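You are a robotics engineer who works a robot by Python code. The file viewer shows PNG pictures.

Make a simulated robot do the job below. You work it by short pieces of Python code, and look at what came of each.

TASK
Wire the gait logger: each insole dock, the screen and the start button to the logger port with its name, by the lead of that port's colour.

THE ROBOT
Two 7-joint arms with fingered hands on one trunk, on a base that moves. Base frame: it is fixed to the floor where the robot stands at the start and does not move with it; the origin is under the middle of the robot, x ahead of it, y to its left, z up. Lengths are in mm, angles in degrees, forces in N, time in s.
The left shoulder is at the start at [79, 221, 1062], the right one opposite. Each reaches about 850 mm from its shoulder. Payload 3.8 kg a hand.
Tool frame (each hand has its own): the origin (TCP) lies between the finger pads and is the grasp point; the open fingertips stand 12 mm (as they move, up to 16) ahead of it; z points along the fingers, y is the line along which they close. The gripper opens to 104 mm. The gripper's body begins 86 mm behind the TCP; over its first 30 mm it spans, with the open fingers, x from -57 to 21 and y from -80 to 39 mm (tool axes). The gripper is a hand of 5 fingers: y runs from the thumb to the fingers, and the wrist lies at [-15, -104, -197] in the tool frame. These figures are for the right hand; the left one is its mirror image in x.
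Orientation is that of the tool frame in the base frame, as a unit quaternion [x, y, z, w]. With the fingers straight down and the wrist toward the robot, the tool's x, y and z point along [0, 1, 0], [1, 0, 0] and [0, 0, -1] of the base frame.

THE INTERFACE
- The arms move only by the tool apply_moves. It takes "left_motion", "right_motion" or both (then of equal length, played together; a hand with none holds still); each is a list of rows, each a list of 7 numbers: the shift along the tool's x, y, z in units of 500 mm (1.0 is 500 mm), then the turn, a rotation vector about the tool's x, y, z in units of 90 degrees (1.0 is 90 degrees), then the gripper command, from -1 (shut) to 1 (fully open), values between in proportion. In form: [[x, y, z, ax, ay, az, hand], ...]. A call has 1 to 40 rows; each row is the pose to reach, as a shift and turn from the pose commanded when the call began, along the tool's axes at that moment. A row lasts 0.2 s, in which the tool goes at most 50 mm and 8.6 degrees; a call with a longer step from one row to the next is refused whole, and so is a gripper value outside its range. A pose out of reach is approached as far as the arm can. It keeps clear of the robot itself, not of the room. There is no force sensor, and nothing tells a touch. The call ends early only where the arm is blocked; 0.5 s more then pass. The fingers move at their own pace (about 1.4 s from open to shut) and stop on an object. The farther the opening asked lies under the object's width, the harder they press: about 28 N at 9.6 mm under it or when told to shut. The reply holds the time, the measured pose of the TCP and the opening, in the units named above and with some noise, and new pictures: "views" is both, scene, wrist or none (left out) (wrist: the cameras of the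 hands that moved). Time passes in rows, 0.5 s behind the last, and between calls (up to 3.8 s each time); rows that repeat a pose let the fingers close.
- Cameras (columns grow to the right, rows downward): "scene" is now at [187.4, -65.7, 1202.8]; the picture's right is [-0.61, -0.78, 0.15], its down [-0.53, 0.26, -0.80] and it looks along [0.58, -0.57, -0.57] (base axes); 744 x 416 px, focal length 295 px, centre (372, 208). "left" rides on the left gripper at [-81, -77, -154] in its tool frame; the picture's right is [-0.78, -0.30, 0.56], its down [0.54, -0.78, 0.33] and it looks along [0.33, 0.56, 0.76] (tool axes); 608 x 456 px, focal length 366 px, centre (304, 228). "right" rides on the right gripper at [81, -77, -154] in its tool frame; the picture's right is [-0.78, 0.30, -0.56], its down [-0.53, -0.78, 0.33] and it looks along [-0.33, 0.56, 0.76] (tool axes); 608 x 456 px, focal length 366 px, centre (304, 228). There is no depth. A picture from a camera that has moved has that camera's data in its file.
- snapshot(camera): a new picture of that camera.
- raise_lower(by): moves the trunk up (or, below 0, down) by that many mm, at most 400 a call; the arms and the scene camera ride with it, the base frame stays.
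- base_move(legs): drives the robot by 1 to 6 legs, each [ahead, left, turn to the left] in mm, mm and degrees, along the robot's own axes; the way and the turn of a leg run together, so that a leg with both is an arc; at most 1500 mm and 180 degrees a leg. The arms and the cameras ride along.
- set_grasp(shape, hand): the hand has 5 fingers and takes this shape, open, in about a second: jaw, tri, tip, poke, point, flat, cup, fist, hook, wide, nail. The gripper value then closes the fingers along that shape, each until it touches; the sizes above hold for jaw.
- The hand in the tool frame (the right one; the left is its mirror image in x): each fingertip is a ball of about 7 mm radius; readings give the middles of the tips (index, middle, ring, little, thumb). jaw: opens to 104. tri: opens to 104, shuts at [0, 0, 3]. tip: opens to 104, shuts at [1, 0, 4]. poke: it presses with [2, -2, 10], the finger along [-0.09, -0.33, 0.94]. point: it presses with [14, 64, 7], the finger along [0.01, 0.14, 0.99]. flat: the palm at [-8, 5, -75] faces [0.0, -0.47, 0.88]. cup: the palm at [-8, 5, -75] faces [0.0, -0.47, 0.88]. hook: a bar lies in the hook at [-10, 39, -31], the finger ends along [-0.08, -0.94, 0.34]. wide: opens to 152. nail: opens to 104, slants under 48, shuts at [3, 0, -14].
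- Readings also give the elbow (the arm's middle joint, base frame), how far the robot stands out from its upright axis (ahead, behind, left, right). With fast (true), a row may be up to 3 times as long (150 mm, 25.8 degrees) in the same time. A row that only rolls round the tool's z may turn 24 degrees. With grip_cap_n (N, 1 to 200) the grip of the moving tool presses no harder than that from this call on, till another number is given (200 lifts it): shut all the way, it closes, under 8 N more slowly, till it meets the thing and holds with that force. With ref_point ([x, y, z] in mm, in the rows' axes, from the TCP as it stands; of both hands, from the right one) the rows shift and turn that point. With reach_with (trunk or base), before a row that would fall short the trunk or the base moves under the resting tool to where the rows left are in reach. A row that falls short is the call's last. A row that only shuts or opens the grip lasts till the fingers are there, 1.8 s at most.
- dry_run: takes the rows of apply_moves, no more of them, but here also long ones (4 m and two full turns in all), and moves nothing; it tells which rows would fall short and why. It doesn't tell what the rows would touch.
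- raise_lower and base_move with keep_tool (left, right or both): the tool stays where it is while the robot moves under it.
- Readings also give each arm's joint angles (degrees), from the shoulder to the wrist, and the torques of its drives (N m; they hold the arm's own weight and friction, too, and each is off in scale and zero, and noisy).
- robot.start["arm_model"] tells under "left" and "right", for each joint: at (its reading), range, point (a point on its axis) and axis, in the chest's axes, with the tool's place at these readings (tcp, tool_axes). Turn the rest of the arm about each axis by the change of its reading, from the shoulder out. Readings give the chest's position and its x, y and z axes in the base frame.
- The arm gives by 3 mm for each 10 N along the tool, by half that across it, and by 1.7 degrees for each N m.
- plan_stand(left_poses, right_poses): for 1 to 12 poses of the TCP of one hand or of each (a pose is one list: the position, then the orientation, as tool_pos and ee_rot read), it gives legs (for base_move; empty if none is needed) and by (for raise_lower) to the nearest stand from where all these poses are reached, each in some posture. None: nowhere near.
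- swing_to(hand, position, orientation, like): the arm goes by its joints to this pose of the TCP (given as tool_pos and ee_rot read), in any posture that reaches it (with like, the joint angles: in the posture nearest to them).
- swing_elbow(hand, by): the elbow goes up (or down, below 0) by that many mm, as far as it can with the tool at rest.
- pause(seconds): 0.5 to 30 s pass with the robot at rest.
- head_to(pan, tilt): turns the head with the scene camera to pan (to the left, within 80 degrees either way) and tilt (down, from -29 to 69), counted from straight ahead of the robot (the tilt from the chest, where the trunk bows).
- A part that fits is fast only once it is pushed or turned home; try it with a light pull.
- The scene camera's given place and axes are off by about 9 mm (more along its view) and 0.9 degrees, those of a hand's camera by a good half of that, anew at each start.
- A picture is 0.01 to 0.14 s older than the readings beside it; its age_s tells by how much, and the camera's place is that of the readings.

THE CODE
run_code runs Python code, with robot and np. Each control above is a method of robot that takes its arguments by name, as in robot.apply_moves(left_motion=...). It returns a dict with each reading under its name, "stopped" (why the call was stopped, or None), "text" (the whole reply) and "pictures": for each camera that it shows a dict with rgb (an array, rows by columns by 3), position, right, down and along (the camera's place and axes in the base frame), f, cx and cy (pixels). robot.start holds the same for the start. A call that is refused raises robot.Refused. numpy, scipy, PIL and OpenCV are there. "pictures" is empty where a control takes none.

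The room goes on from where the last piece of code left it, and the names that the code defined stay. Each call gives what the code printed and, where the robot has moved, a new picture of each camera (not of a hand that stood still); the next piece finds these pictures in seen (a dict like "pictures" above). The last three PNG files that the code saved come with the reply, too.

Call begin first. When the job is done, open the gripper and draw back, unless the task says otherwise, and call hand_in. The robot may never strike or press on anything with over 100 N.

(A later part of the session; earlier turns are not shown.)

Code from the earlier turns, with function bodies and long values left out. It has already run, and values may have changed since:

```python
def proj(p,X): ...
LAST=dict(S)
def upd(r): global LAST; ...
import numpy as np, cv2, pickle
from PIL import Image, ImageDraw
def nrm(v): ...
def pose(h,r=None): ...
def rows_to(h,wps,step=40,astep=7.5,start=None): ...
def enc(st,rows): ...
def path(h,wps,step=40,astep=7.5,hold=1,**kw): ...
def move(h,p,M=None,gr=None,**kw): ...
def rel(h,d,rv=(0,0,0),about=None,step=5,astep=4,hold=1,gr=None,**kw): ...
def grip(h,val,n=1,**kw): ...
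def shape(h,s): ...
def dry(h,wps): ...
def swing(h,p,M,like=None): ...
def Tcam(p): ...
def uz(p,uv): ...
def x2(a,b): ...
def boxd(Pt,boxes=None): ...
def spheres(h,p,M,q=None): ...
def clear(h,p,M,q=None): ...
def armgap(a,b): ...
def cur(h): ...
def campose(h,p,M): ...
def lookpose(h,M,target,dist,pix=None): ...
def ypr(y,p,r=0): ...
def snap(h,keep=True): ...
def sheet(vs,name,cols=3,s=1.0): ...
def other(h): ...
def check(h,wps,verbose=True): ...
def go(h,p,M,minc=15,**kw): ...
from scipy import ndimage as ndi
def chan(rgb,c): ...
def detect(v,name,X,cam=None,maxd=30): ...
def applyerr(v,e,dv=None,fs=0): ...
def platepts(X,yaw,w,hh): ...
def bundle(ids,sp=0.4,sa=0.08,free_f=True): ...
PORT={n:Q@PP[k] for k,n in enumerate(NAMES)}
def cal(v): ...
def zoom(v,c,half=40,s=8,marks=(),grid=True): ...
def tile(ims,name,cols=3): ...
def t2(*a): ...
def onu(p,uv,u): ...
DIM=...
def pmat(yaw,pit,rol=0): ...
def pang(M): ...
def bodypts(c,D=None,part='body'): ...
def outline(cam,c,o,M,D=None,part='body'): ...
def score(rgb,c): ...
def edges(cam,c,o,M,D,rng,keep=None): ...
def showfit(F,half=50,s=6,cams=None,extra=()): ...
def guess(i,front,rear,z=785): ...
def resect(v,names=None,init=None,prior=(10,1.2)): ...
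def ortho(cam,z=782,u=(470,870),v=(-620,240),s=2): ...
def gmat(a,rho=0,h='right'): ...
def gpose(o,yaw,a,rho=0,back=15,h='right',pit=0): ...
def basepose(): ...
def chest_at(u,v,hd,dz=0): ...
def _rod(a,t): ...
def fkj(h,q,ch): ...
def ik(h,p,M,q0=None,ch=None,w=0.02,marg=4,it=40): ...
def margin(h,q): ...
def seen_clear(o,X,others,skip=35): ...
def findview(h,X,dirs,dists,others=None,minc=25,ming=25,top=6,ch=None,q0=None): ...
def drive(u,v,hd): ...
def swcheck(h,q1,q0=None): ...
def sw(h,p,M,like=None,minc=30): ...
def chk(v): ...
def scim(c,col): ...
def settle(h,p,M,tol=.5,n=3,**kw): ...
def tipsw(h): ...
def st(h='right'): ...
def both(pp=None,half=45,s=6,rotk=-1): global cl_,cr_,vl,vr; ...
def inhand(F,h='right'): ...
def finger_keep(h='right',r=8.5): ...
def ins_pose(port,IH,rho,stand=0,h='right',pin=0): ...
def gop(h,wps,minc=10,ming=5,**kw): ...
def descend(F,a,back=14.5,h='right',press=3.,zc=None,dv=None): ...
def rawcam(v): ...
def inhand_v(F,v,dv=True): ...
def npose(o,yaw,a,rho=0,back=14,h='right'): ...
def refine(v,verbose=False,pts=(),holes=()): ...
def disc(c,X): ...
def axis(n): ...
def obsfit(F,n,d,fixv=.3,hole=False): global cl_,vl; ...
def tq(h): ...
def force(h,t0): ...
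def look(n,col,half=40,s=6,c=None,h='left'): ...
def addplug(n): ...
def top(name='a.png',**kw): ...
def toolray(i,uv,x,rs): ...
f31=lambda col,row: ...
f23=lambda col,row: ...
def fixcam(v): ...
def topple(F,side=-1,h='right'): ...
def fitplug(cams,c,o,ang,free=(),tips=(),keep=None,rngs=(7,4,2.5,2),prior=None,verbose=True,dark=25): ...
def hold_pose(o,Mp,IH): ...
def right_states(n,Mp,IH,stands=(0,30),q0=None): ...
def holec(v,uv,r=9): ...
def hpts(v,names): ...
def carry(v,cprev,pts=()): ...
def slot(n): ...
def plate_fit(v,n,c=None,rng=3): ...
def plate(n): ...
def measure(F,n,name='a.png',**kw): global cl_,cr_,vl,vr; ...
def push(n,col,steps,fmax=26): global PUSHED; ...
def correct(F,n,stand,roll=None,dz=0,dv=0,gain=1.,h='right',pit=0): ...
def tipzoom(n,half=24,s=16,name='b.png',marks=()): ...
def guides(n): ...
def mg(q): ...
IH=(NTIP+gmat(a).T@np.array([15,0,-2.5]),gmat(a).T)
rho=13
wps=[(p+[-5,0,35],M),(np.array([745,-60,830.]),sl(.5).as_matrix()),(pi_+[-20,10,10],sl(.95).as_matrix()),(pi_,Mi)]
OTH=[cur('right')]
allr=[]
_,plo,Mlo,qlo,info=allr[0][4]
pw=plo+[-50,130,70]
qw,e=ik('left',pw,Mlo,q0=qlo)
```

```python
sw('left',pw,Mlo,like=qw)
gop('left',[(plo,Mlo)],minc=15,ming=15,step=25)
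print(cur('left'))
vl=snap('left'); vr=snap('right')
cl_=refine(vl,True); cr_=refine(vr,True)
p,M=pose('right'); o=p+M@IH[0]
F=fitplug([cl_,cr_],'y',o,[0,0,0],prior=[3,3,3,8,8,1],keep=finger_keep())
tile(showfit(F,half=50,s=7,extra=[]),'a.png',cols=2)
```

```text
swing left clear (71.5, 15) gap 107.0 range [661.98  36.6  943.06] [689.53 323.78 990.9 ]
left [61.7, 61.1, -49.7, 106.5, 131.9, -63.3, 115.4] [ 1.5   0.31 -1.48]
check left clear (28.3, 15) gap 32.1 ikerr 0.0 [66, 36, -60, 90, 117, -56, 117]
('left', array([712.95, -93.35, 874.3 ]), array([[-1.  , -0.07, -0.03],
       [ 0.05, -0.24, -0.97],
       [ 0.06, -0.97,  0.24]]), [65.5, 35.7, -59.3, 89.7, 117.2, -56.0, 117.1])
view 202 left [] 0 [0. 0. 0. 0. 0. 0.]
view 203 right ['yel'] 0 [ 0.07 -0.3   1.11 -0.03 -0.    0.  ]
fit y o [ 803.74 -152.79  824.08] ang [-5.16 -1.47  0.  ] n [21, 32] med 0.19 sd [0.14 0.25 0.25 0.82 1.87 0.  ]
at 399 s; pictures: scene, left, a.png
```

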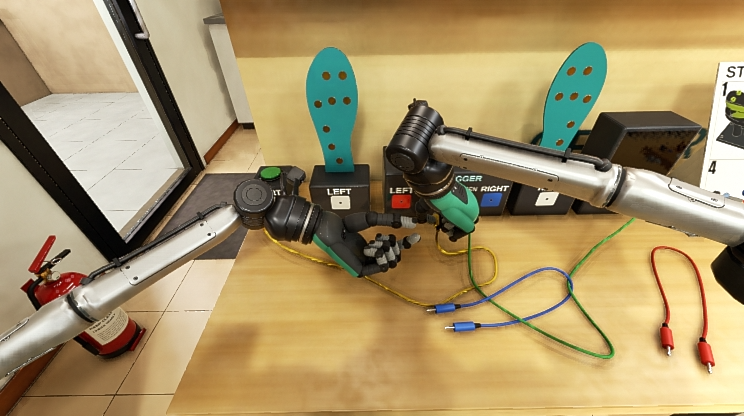

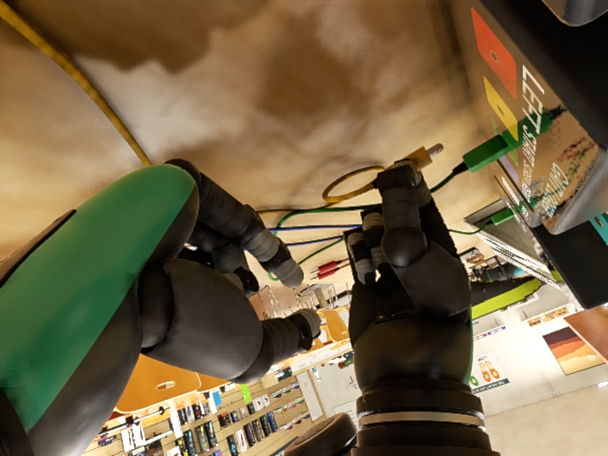

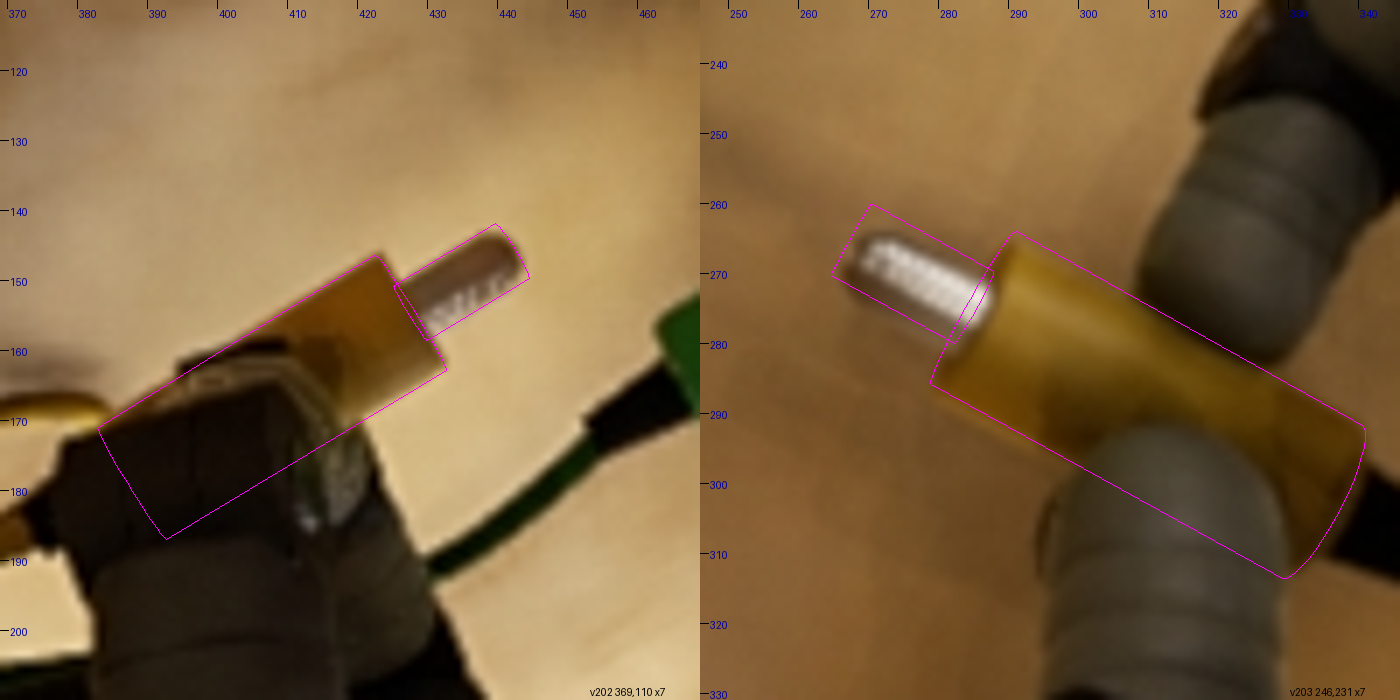

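```python
def pz(c,n,half=40,s=9,extra=()):
    mk=[proj(c,plate(n))]+[proj(c,axis(n))]+list(extra)
    return zoom(c,PORT[n],half,s,mk)
print(np.array(plate('yel')).shape, axis('yel'))
try:
    tile([pz(cl_,'yel'),pz(cr_,'yel',half=60,s=6)],'a.png',cols=2)
except Exception as ex: print('E',ex)
```

```text
(5, 3) [[ 850.95 -152.12  823.95]
 [ 787.95 -152.12  823.95]]
at 399 s; pictures: a.png
```

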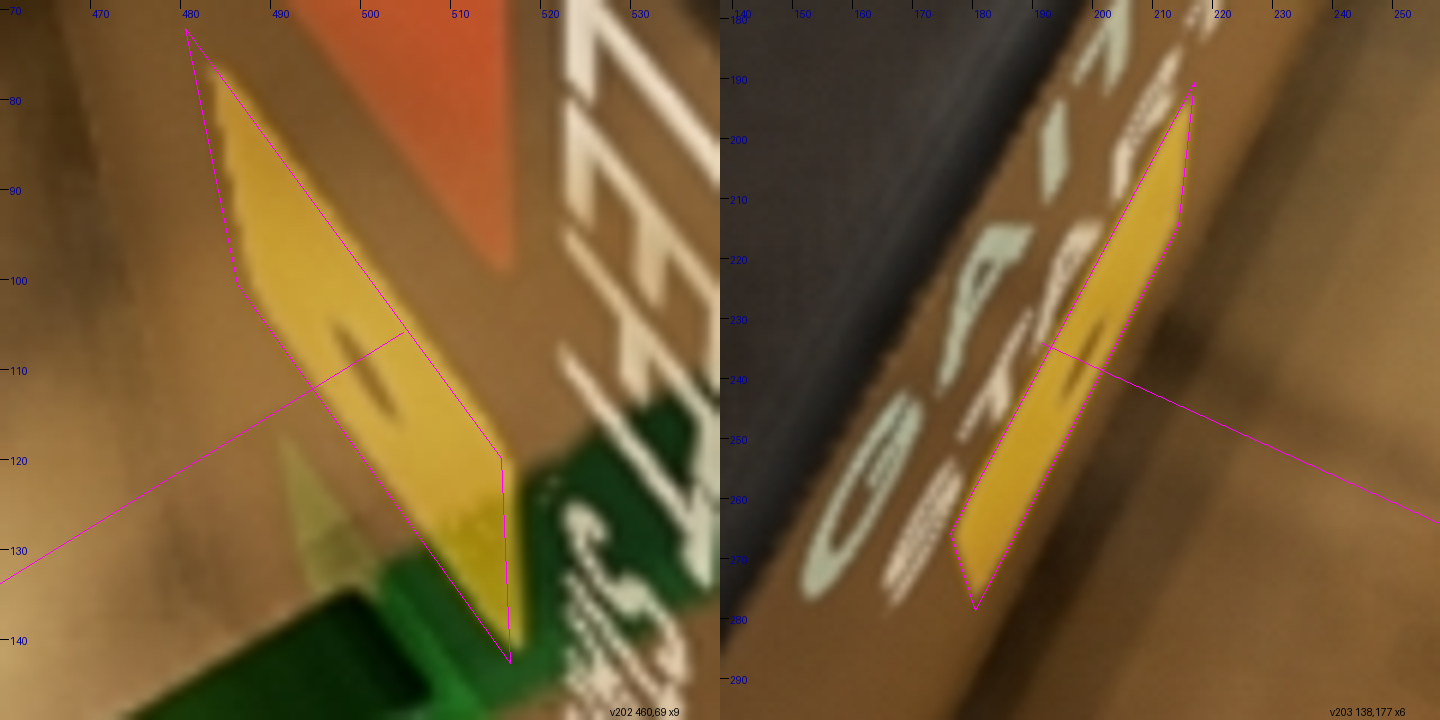

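```python
def holec2(v,uv,r=9,ch=None,show=False):
    # dark blob on a plate, robust to plate edges
    x0,y0=int(uv[0])-r,int(uv[1])-r; A=v['rgb'][y0:y0+2*r+1,x0:x0+2*r+1].astype(float); a=A.sum(2) if ch is None else A[...,ch]
    cl=ndi.grey_closing(a,size=(7,7)) if r<10 else ndi.grey_closing(a,size=(11,11)); d=cl-a
    yy,xx=np.mgrid[0:2*r+1,0:2*r+1]; dist=np.hypot(xx+x0+.5-uv[0],yy+y0+.5-uv[1])
    k=np.unravel_index((d*(dist<4.5)).argmax(),d.shape); m=d>.3*d[k]; lab,n=ndi.label(m,np.ones((3,3))); mm=lab==lab[k]
    w=np.clip((d/d[k]-.3)/.4,0,1)*mm; cy,cx=ndi.center_of_mass(w); return np.array([x0+cx+.5,y0+cy+.5])
hl=[(PORT[n],holec2(vl,proj(cl_,PORT[n]))) for n in ('yel','red')]
print([(b.round(2),proj(cl_,a_).round(2)) for a_,b in hl])
cl_=refine(vl,True,pts=hl); print([proj(cl_,a_).round(2) for a_,b in hl])
hr=holec2(vr,proj(cr_,PORT['yel'])); print(hr,proj(cr_,PORT['yel']))
F=fitplug([cl_,cr_],'y',F['o'],F['ang'],prior=[3,3,3,8,8,1],keep=finger_keep())
F['ang'][0]=-4.0; F['ang'][1]*=.5; F['M']=pmat(*F['ang']); F['tip']=F['o']+F['M'][:,0]*9.5
correct(F,'yel',26)
st()
```

```text
[(array([500.64, 110.47]), array([499.52, 109.24])), (array([494.25,  56.73]), array([492.09,  55.83]))]
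view 202 left [] 2 [-0.3  -0.27 -0.94  0.    0.02  0.08]
[array([500.89, 110.26]), array([494.06,  56.87])]
[198.5  236.88] [197.86 236.95]
fit y o [ 803.53 -153.    823.08] ang [-5.08 -1.66  0.  ] n [21, 38] med 0.18 sd [0.13 0.22 0.24 0.77 1.78 0.  ]
corr [8.94 1.54 1.01] [ 0.   -0.83  4.  ]
[ 796.88 -149.72  812.3 ] tips [ 799.   -160.77  823.49  795.22 -140.45  830.22] tq [23.09, 0.05, 4.69, 1.4, -0.46, -0.28, 0.0] op 4.8
at 399 s; pictures: scene, right
```

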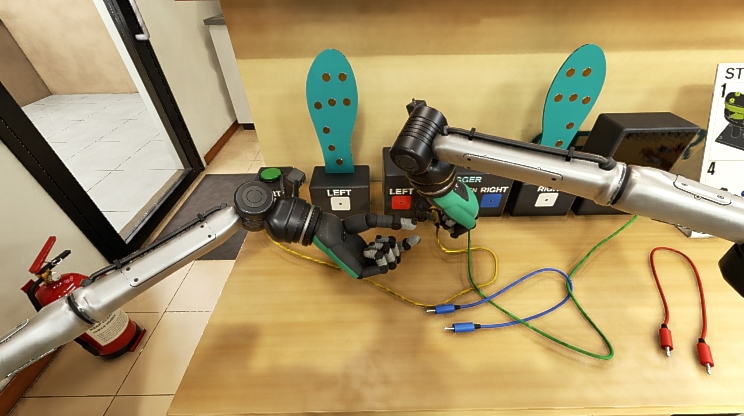

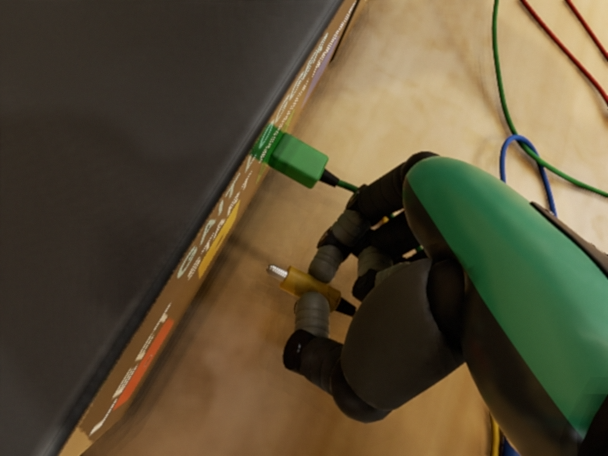

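```python
def rect(c,n,u0,u1,w=9,s=24):
    X=PORT[n]; d=X-c['position']; d[0]=0; d=nrm(d); e=np.cross([1,0,0],d); e*=np.sign(e[2]) if abs(e[2])>.05 else np.sign(-e[1])
    us=u0+(np.arange(int((u1-u0)*s))+.5)/s; ws=w-(np.arange(int(2*w*s))+.5)/s
    Pw=X+us[None,:,None]*np.array([1,0,0.])+ws[:,None,None]*e
    uv=proj(c,Pw.reshape(-1,3)).reshape(len(ws),len(us),2)
    im=cv2.remap(c['rgb'],(uv[...,0]-.5).astype('f4'),(uv[...,1]-.5).astype('f4'),cv2.INTER_CUBIC)
    return im,us,ws,e
def rectshow(n,u0,u1,col,name='a.png',cams=None,s=None,w=9,gain=True):
    s=s or int(min(30,1500/(u1-u0))); ims=[]; ES=[]
    for c in cams or (cl_,cr_):
        im,us,ws,e=rect(c,n,u0,u1,w,s); ES.append(e)
        if gain: im=np.clip(im*min(2.2,235/np.percentile(im.max(2),97)),0,255).astype('u1')
        I=Image.fromarray(im); D=ImageDraw.Draw(I)
        for y_,cc in ((0,(255,0,255)),(DIM[col]['pa'],(0,255,255)),(-DIM[col]['pa'],(0,255,255)),(DIM[col]['a'],(0,0,255)),(-DIM[col]['a'],(0,0,255))):
            for x_ in range(0,im.shape[1],16): D.line([(x_,(w-y_)*s),(x_+5,(w-y_)*s)],fill=cc)
        for u_ in range(int(np.ceil(u0)),int(u1)+1):
            D.line([((u_-u0)*s,0),((u_-u0)*s,10 if u_%5 else 22)],fill=(255,255,255))
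            if u_%5==0: D.text(((u_-u0)*s+3,12),str(u_),fill=(255,255,255))
        D.text((4,im.shape[0]-14),'%s e=(%.2f,%.2f) s=%d px/mm'%(c['cam'],e[1],e[2],s),fill=(255,255,255)); ims.append(np.array(I))
    Image.fromarray(np.vstack(ims)).save(name); return ES
def solve(ES,offs): return np.linalg.lstsq(np.array([e[1:] for e in ES]),np.array(offs,float),rcond=None)[0]
def regl(v,names,c=None):
    c=c or refine(v); hl=[(PORT[n],holec2(v,proj(c,PORT[n]))) for n in names]; c=refine(v,True,pts=hl)
    print('hole res',[(proj(c,a_)-b).round(2).tolist() for a_,b in hl]); return c
vl=snap('left'); vr=snap('right')
CL0=dict(cl_); c=dict(CL0); c['rgb']=vl['rgb']
cl_=regl(vl,('yel','red'),c); cr_=plate_fit(vr,'yel'); cr_=cal(vr) if not isinstance(cr_,dict) else cr_
ES=rectshow('yel',-58,4,'y')
tile([pz(cl_,'yel'),pz(cr_,'yel',half=60,s=6)],'b.png',cols=2)
```

```text
view 204 left [] 2 [-0.01 -0.64  0.59 -0.02 -0.01  0.07]
hole res [[0.34, -0.12], [-0.21, 0.1]]
plate yel 18 shift [ 1.01 -0.    0.08]
at 399 s; pictures: a.png, b.png
```

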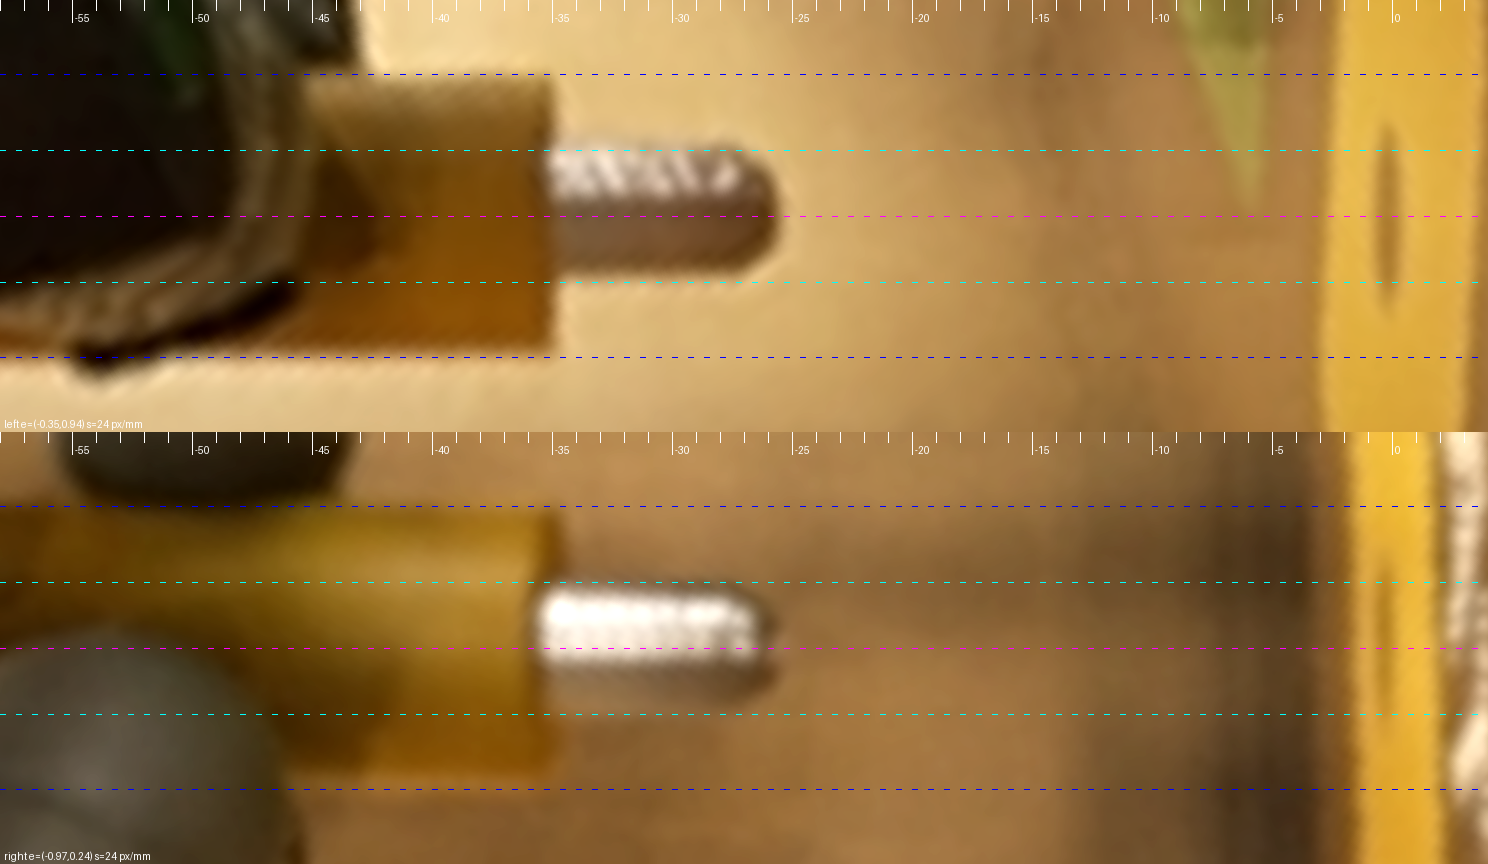

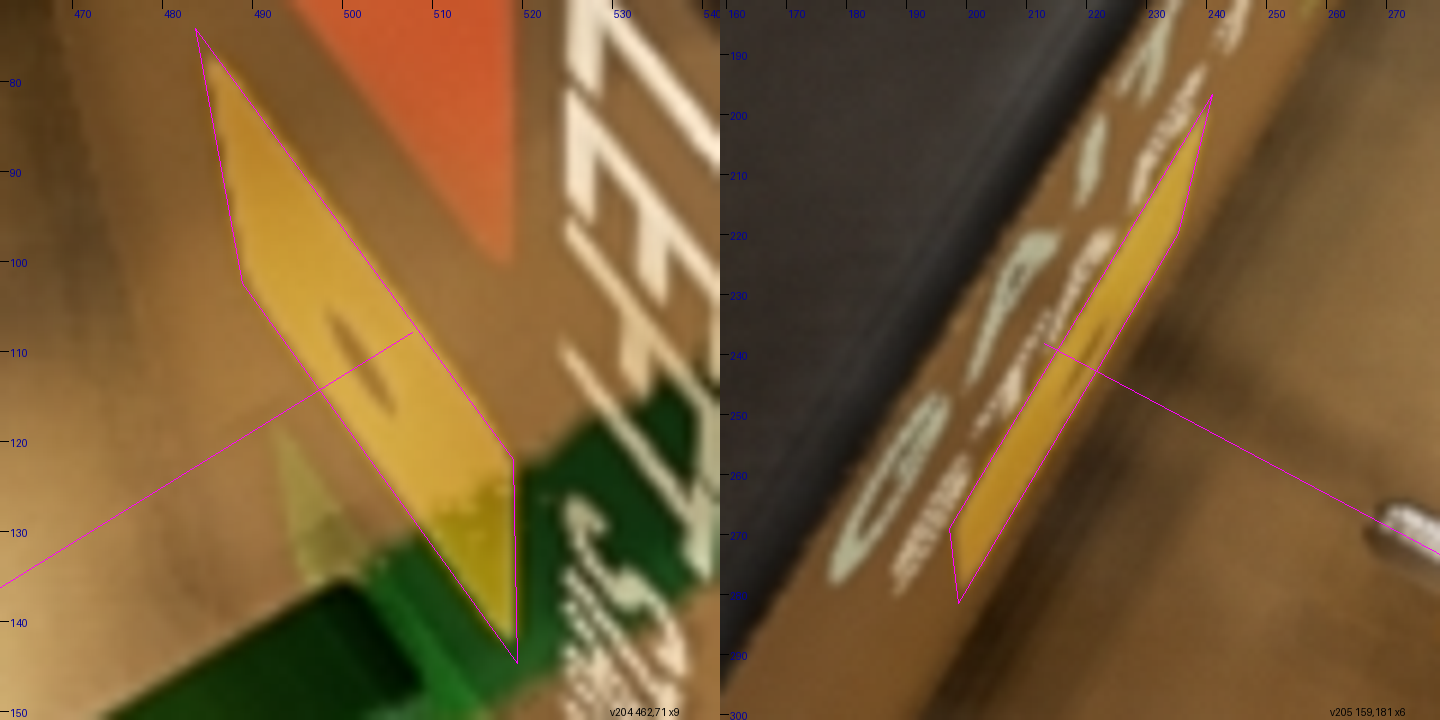

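```python
CR0=dict(cr_); vr0=vr
rel('right',[10,0,-0.3],step=5)
vl=snap('left'); vr=snap('right')
c=dict(cl_); c['rgb']=vl['rgb']; cl_=regl(vl,('yel','red'),c)
try:
    cr_=plate_fit(vr,'yel')
except Exception as ex:
    print(ex); cr_=cal(vr)
ES=rectshow('yel',-48,4,'y'); st()
tile([pz(cr_,'yel',half=60,s=6)],'b.png',cols=1)
```

```text
view 206 left [] 2 [ 0.13 -1.19  0.58  0.   -0.01  0.07]
hole res [[0.27, -0.24], [-0.16, 0.19]]
plate yel 16 shift [ 1.45 -0.    0.06]
[ 806.89 -150.44  814.4 ] tips [ 808.99 -161.52  825.57  805.2  -141.22  832.34] tq [22.52, -0.98, 4.23, 0.87, -0.5, -0.21, -0.06] op 4.8
at 400 s; pictures: scene, right, a.png, b.png
```

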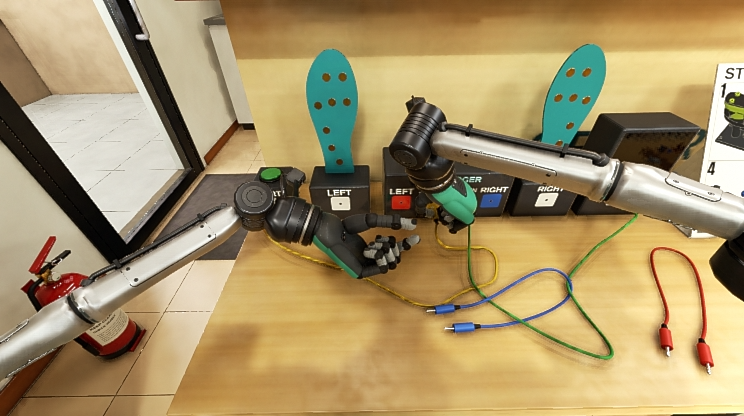

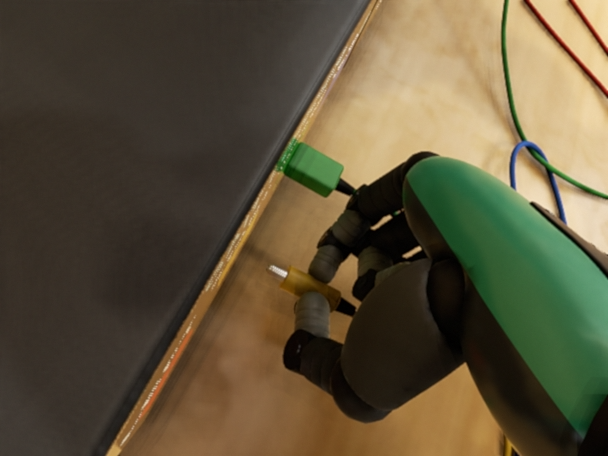

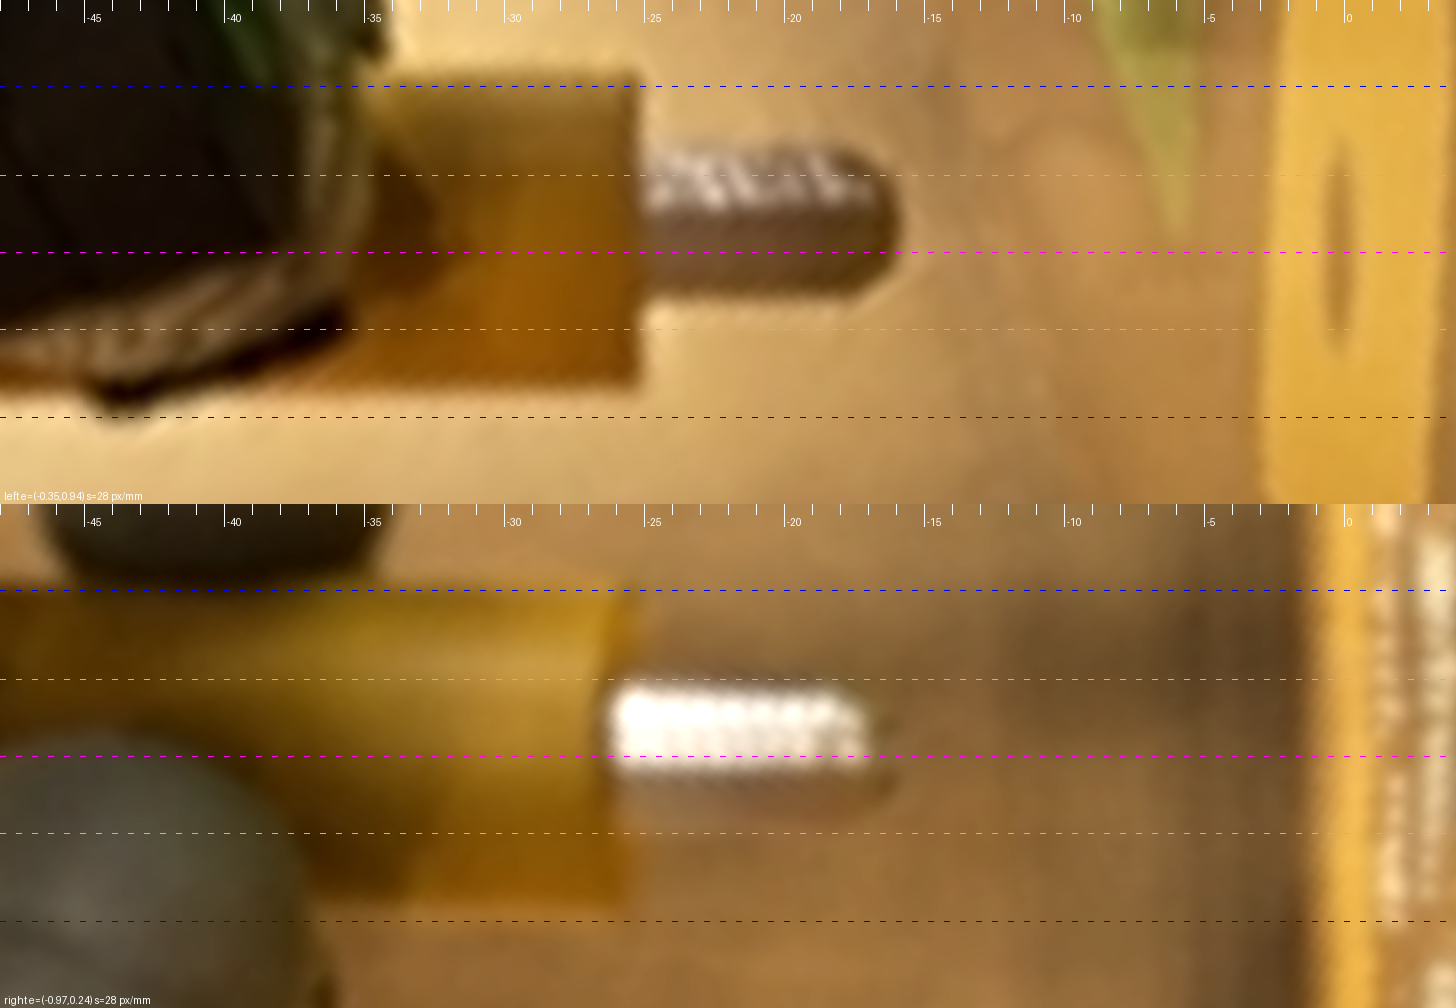

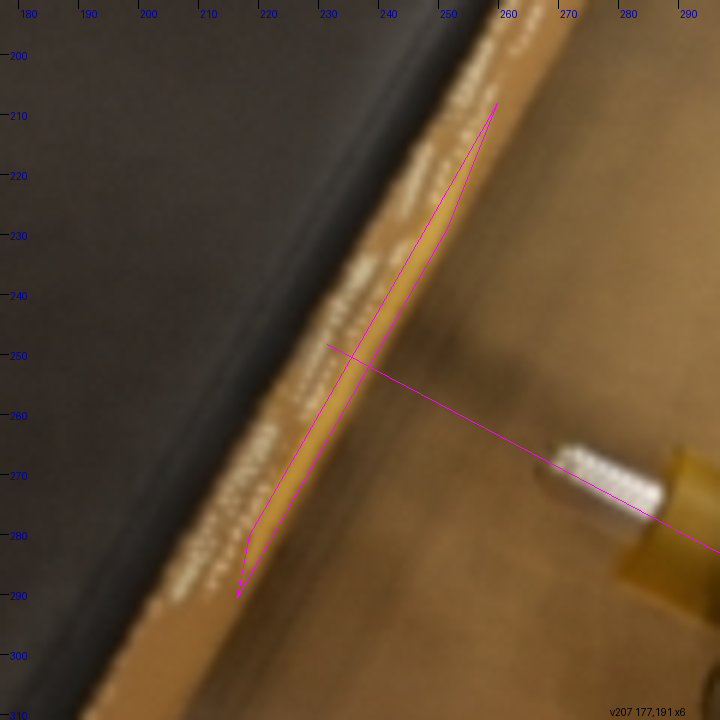

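```python
def refplug(c,n,col,verbose=False):
    G=fitplug([c],col,PORT[n],[0,0,0],prior=[20,20,.02,.3,.1,.1],keep=lambda cam,X,q: X[0]<-6,verbose=verbose,rngs=(5,3,2,2)); return G
def shiftcam(c0,v,d):
    c=dict(c0); c['rgb']=v['rgb']; c['position']=c0['position']+np.array(d,float); c['id']=v['id']; return c
G0=refplug(CR0,'grn','g',True)
def latref(v,du,offl,ES,n='grn',col='g',off0=(0.3,0.1)):
    # hand shift from the calibrated state: left offset change + reference plug in the right picture
    d=np.array([du,0,0.])
    for k in range(3):
        c=shiftcam(CR0,v,d); G=refplug(c,n,col); dd=G0['o']-G['o']; d[:2]+=dd[:2]
        d[2]=((offl-off0[0])-ES[0][1]*d[1])/ES[0][2]
    x0=solve(ES,off0); print('shift',d.round(2),'tip offset v,z',(x0+d[1:]).round(2)); return shiftcam(CR0,v,d),x0+d[1:],G
cr_,off,G=latref(vr,10,1.1,ES)
tile(showfit(G0,half=45,s=7)+showfit(G,half=45,s=7),'a.png',cols=2)
```

```text
fit g o [ 847.53 -210.2   824.03] ang [-0.05  0.01 -0.  ] n [70] med 0.27 sd [0.15 0.12 0.02 0.28 0.1  0.1 ]
shift [9.47 0.37 1.  ] tip offset v,z [0.34 1.31]
at 400 s; pictures: a.png
```

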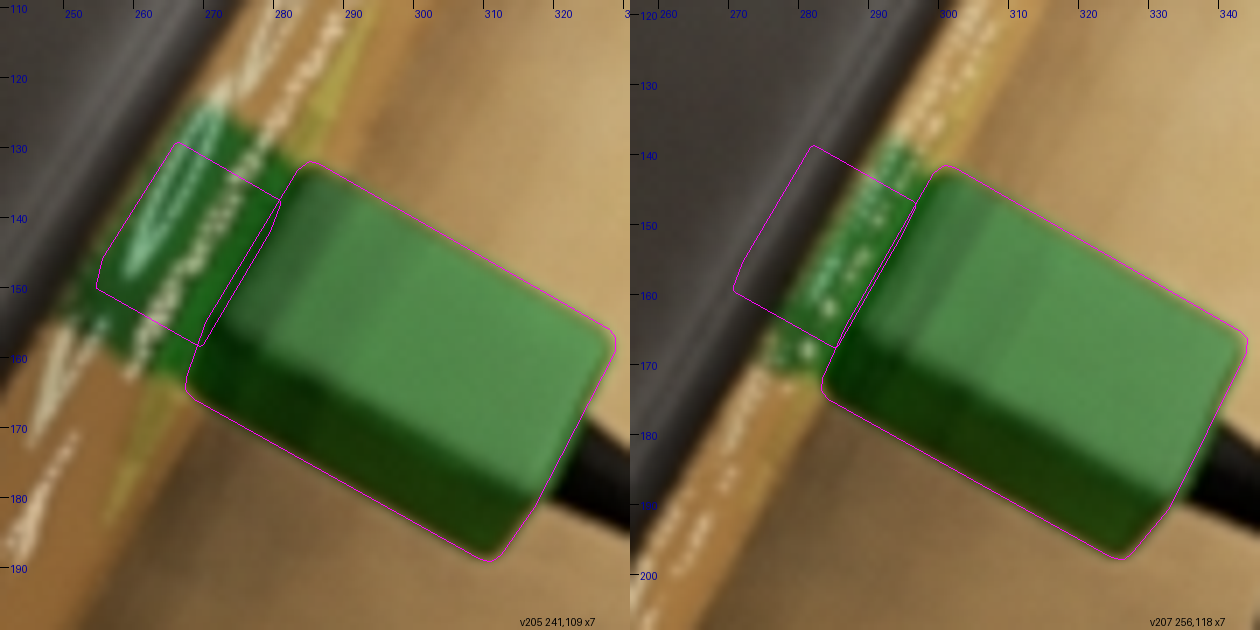

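```python
rel('right',[12,-0.3,-1.3],step=4)
def both2(n,names,du,u0=-36,u1=4,col='y',name='a.png'):
    global vl,vr,cl_,cr_,ES
    vl=snap('left'); vr=snap('right')
    c=dict(cl_); c['rgb']=vl['rgb']
    c['id']=vl['id']
    if names:
        hl=[(PORT[k],holec2(vl,proj(cl_,PORT[k]))) for k in names]; print('hole res',[(proj(cl_,a_)-b).round(2).tolist() for a_,b in hl])
    cl_=c
    d=np.array([du,0,0.])
    for k in range(2):
        c=shiftcam(CR0,vr,d); G=refplug(c,REFN,REFC); d[:2]+=(G0['o']-G['o'])[:2]
    cr_=shiftcam(CR0,vr,d); print('right cam shift',d.round(2))
    ES=rectshow(n,u0,u1,col,name)
REFN,REFC='grn','g'
both2('yel',('yel','red'),22); st()
```

```text
hole res [[1.19, 1.17], [-0.24, 0.1]]
right cam shift [21.3   2.08  0.  ]
[ 818.08 -148.52  812.3 ] tips [ 820.18 -159.6   823.47  816.39 -139.3   830.24] tq [23.17, -0.38, 4.31, 1.22, -0.49, -0.29, 0.01] op 4.8
at 401 s; pictures: scene, right, a.png
```

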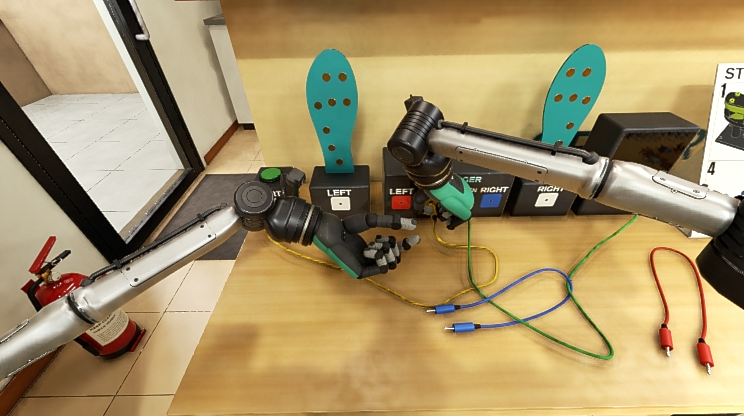

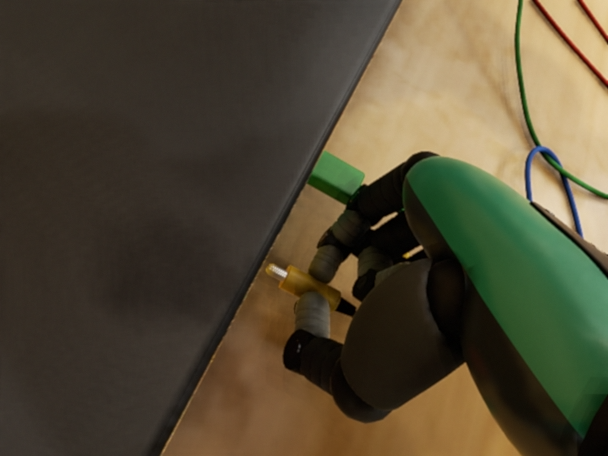

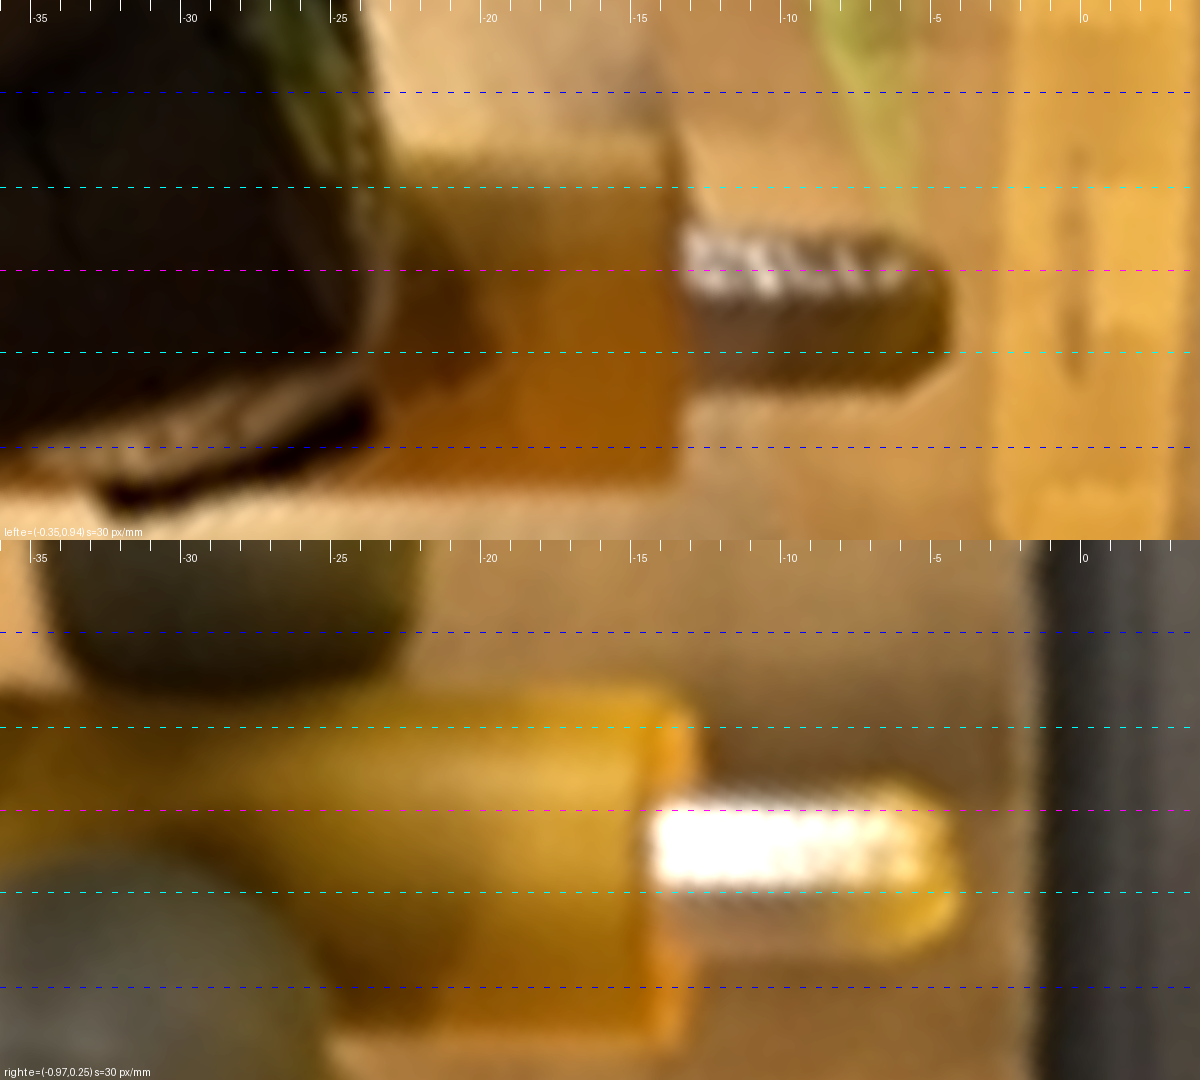

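```python
c_,off,G=latref(vr,22,-1.4,ES)
rel('right',[1,-off[0],-off[1]],step=2,hold=2)
both2('yel',('red',),23); st()
```

```text
shift [21.06  1.29 -1.33] tip offset v,z [ 1.27 -1.02]
hole res [[-0.71, 0.44]]
right cam shift [21.73 -0.42  0.  ]
[ 818.94 -150.97  812.5 ] tips [ 821.03 -162.01  823.71  817.25 -141.68  830.41] tq [23.43, -0.35, 4.02, 0.44, -0.62, -0.22, -0.01] op 4.8
at 402 s; pictures: scene, a.png
```

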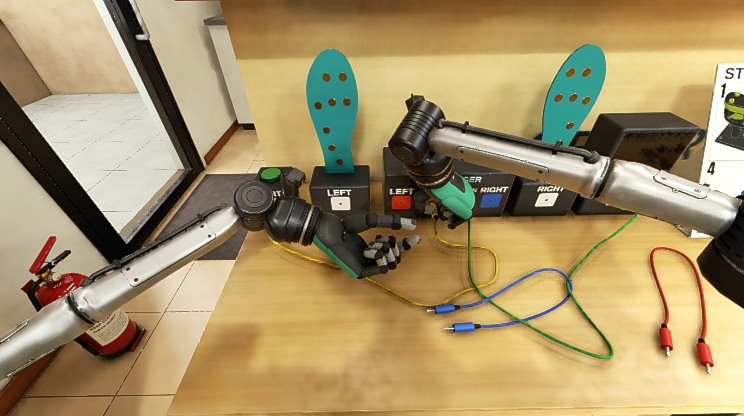

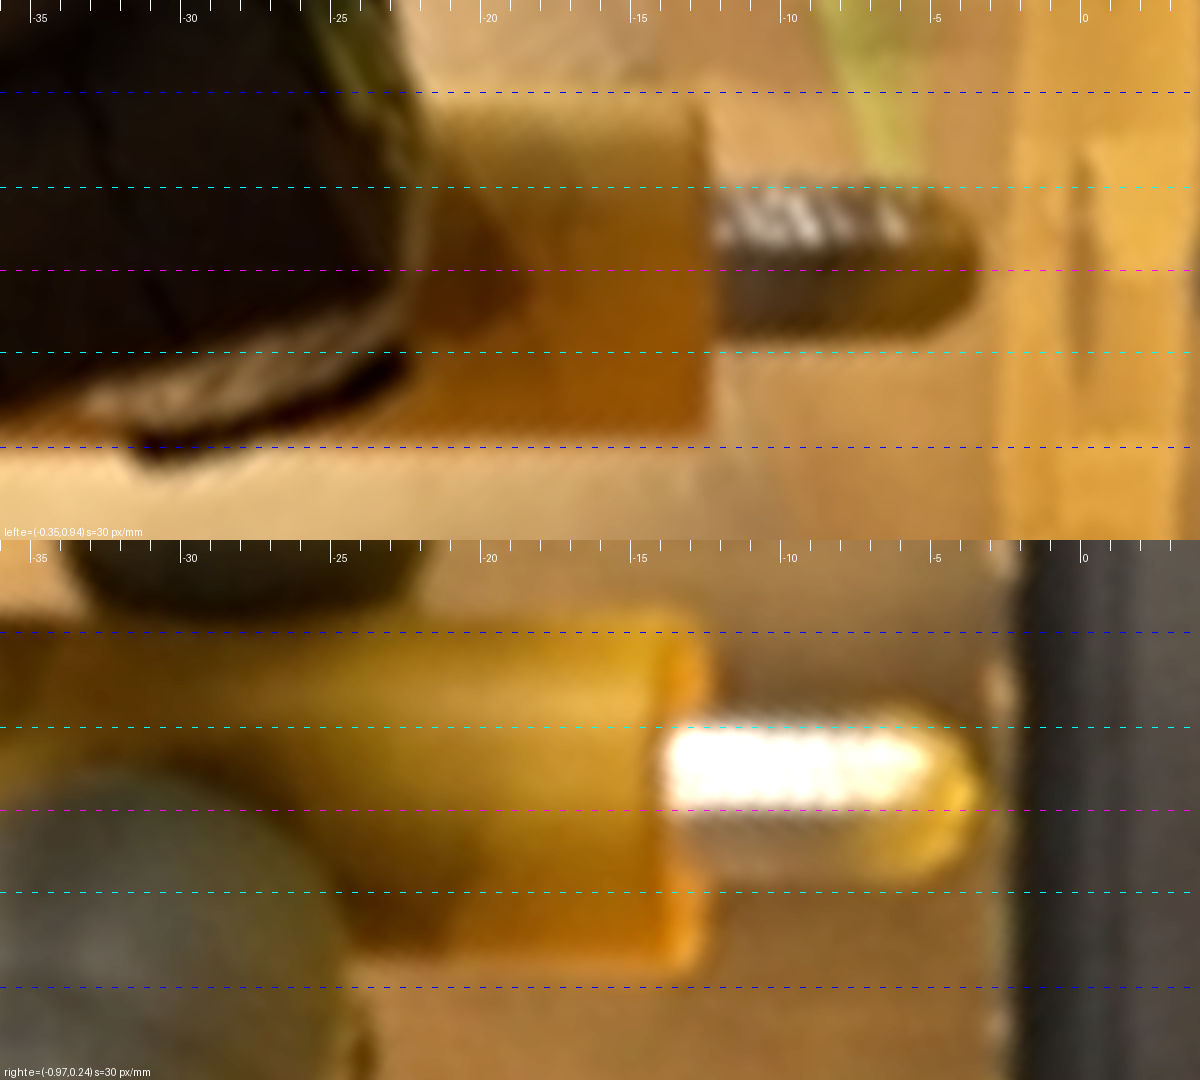

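```python
t0=tq('right'); PUSHED=np.zeros(3)
def feel(steps,fmax=8,u0=-30,col='y',n='yel',w=9):
    global PUSHED,vl,cl_
    for s_ in steps:
        rel('right',s_,step=2); PUSHED=PUSHED+np.array(s_,float); f=force('right',t0); print(PUSHED.round(1),f.round(1),pose('right')[0].round(1),'op',LAST.get('right_opening'))
        if np.linalg.norm(f)>fmax: break
    vl=snap('left'); c=dict(cl_); c['rgb']=vl['rgb']; cl_=c
    rectshow(n,u0,6,col,cams=[cl_],w=w)
feel([[2,0.3,-0.1],[2,0,0],[2,0,0],[2,0,0]],fmax=7)
```

```text
[ 2.   0.3 -0.1] [-0.6  0.  -0.1] [ 822.5 -153.   814.3] op 4.7
[ 4.   0.3 -0.1] [ 0.4 -0.8 -0.7] [ 823.3 -151.3  813.3] op 4.6
[ 6.   0.3 -0.1] [ 1.6  0.3 -0.4] [ 825.3 -151.2  813.9] op 4.0
[ 8.   0.3 -0.1] [ 4.8  0.4 -0.1] [ 825.3 -152.4  814.8] op 4.0
at 405 s; pictures: scene, right, a.png
```

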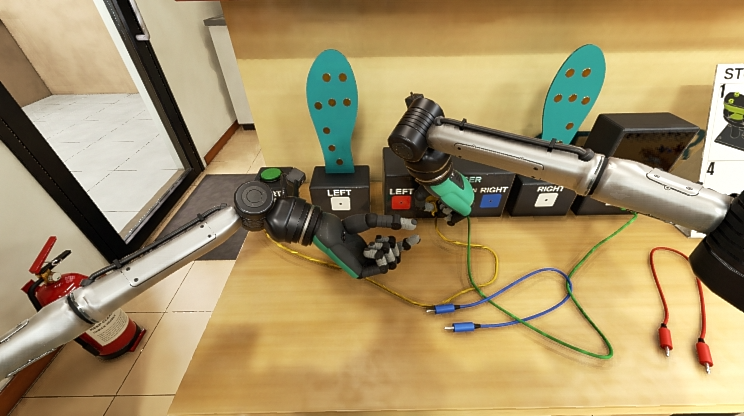

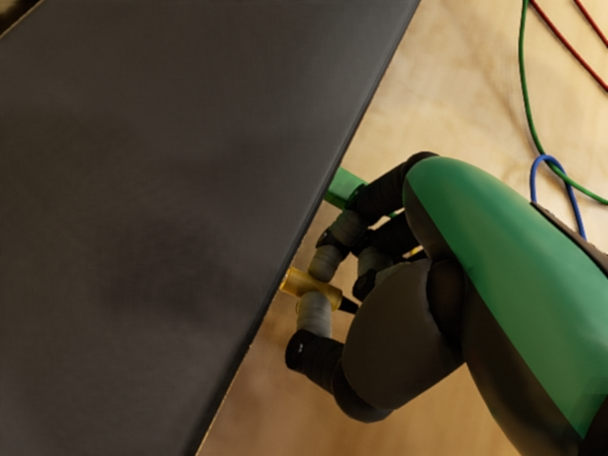

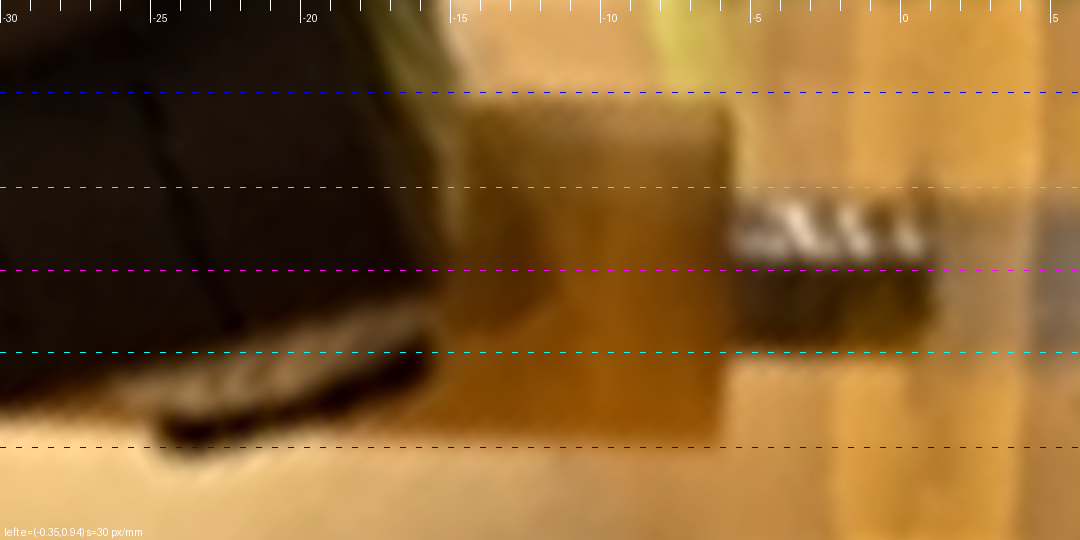

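```python
grip('right',-1,n=1,grip_cap_n=24)
feel([[2,0,0.1],[2,0,0.2],[2,0,0.2]],fmax=17)
```

```text
[10.   0.3  0. ] [ 6.2  0.7 -0.4] [ 827.6 -152.9  813.4] op 4.1
[12.   0.3  0.2] [ 9.3  1.6 -0.5] [ 828.1 -153.5  814.4] op 4.1
[14.   0.3  0.4] [11.7  1.8 -0.6] [ 829.1 -152.1  814. ] op 4.1
at 408 s; pictures: scene, right, a.png
```

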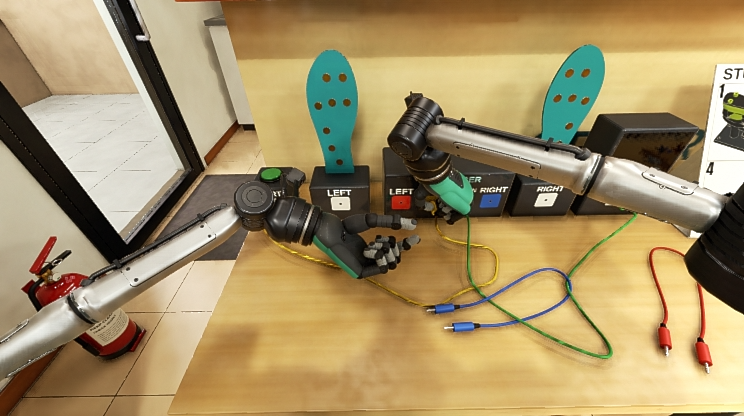

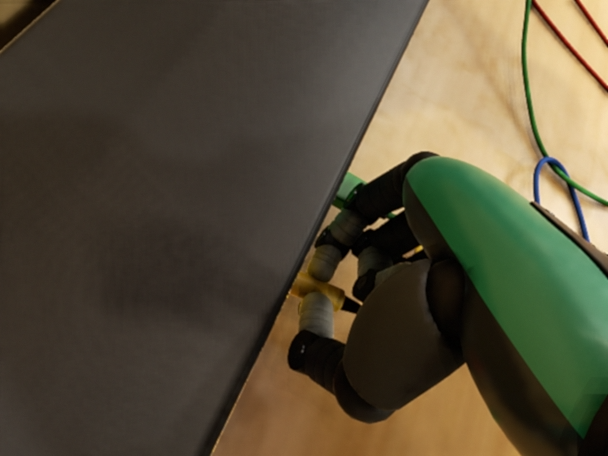

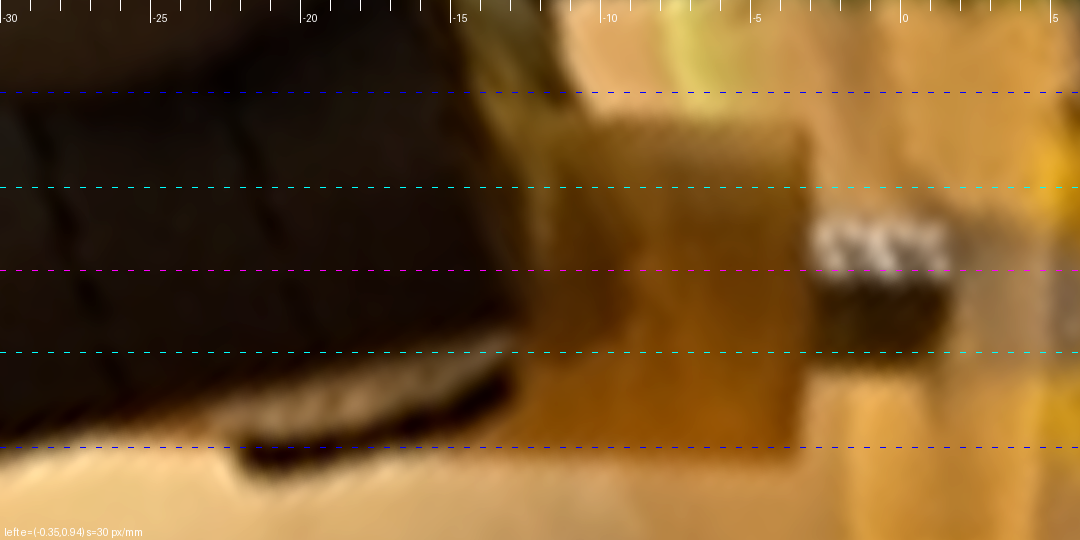

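```python
feel([[2,0,0.1],[2,0,0.1],[2,0,0.1],[1.5,0,0],[1.5,0,0]],fmax=19)
```

```text
[16.   0.3  0.5] [9.3 1.5 1.2] [ 832.6 -152.   814. ] op 4.1
[18.   0.3  0.6] [9.7 2.1 1.3] [ 834.3 -151.3  813.9] op 4.1
[20.   0.3  0.7] [15.6  1.   1.4] [ 833.7 -151.2  814.4] op 3.6
[21.5  0.3  0.7] [18.4  1.1 -0. ] [ 835.5 -150.8  813.7] op 3.6
[23.   0.3  0.7] [18.4  1.7  1.2] [ 835.8 -150.9  813.8] op 3.7
at 412 s; pictures: scene, right, a.png
```

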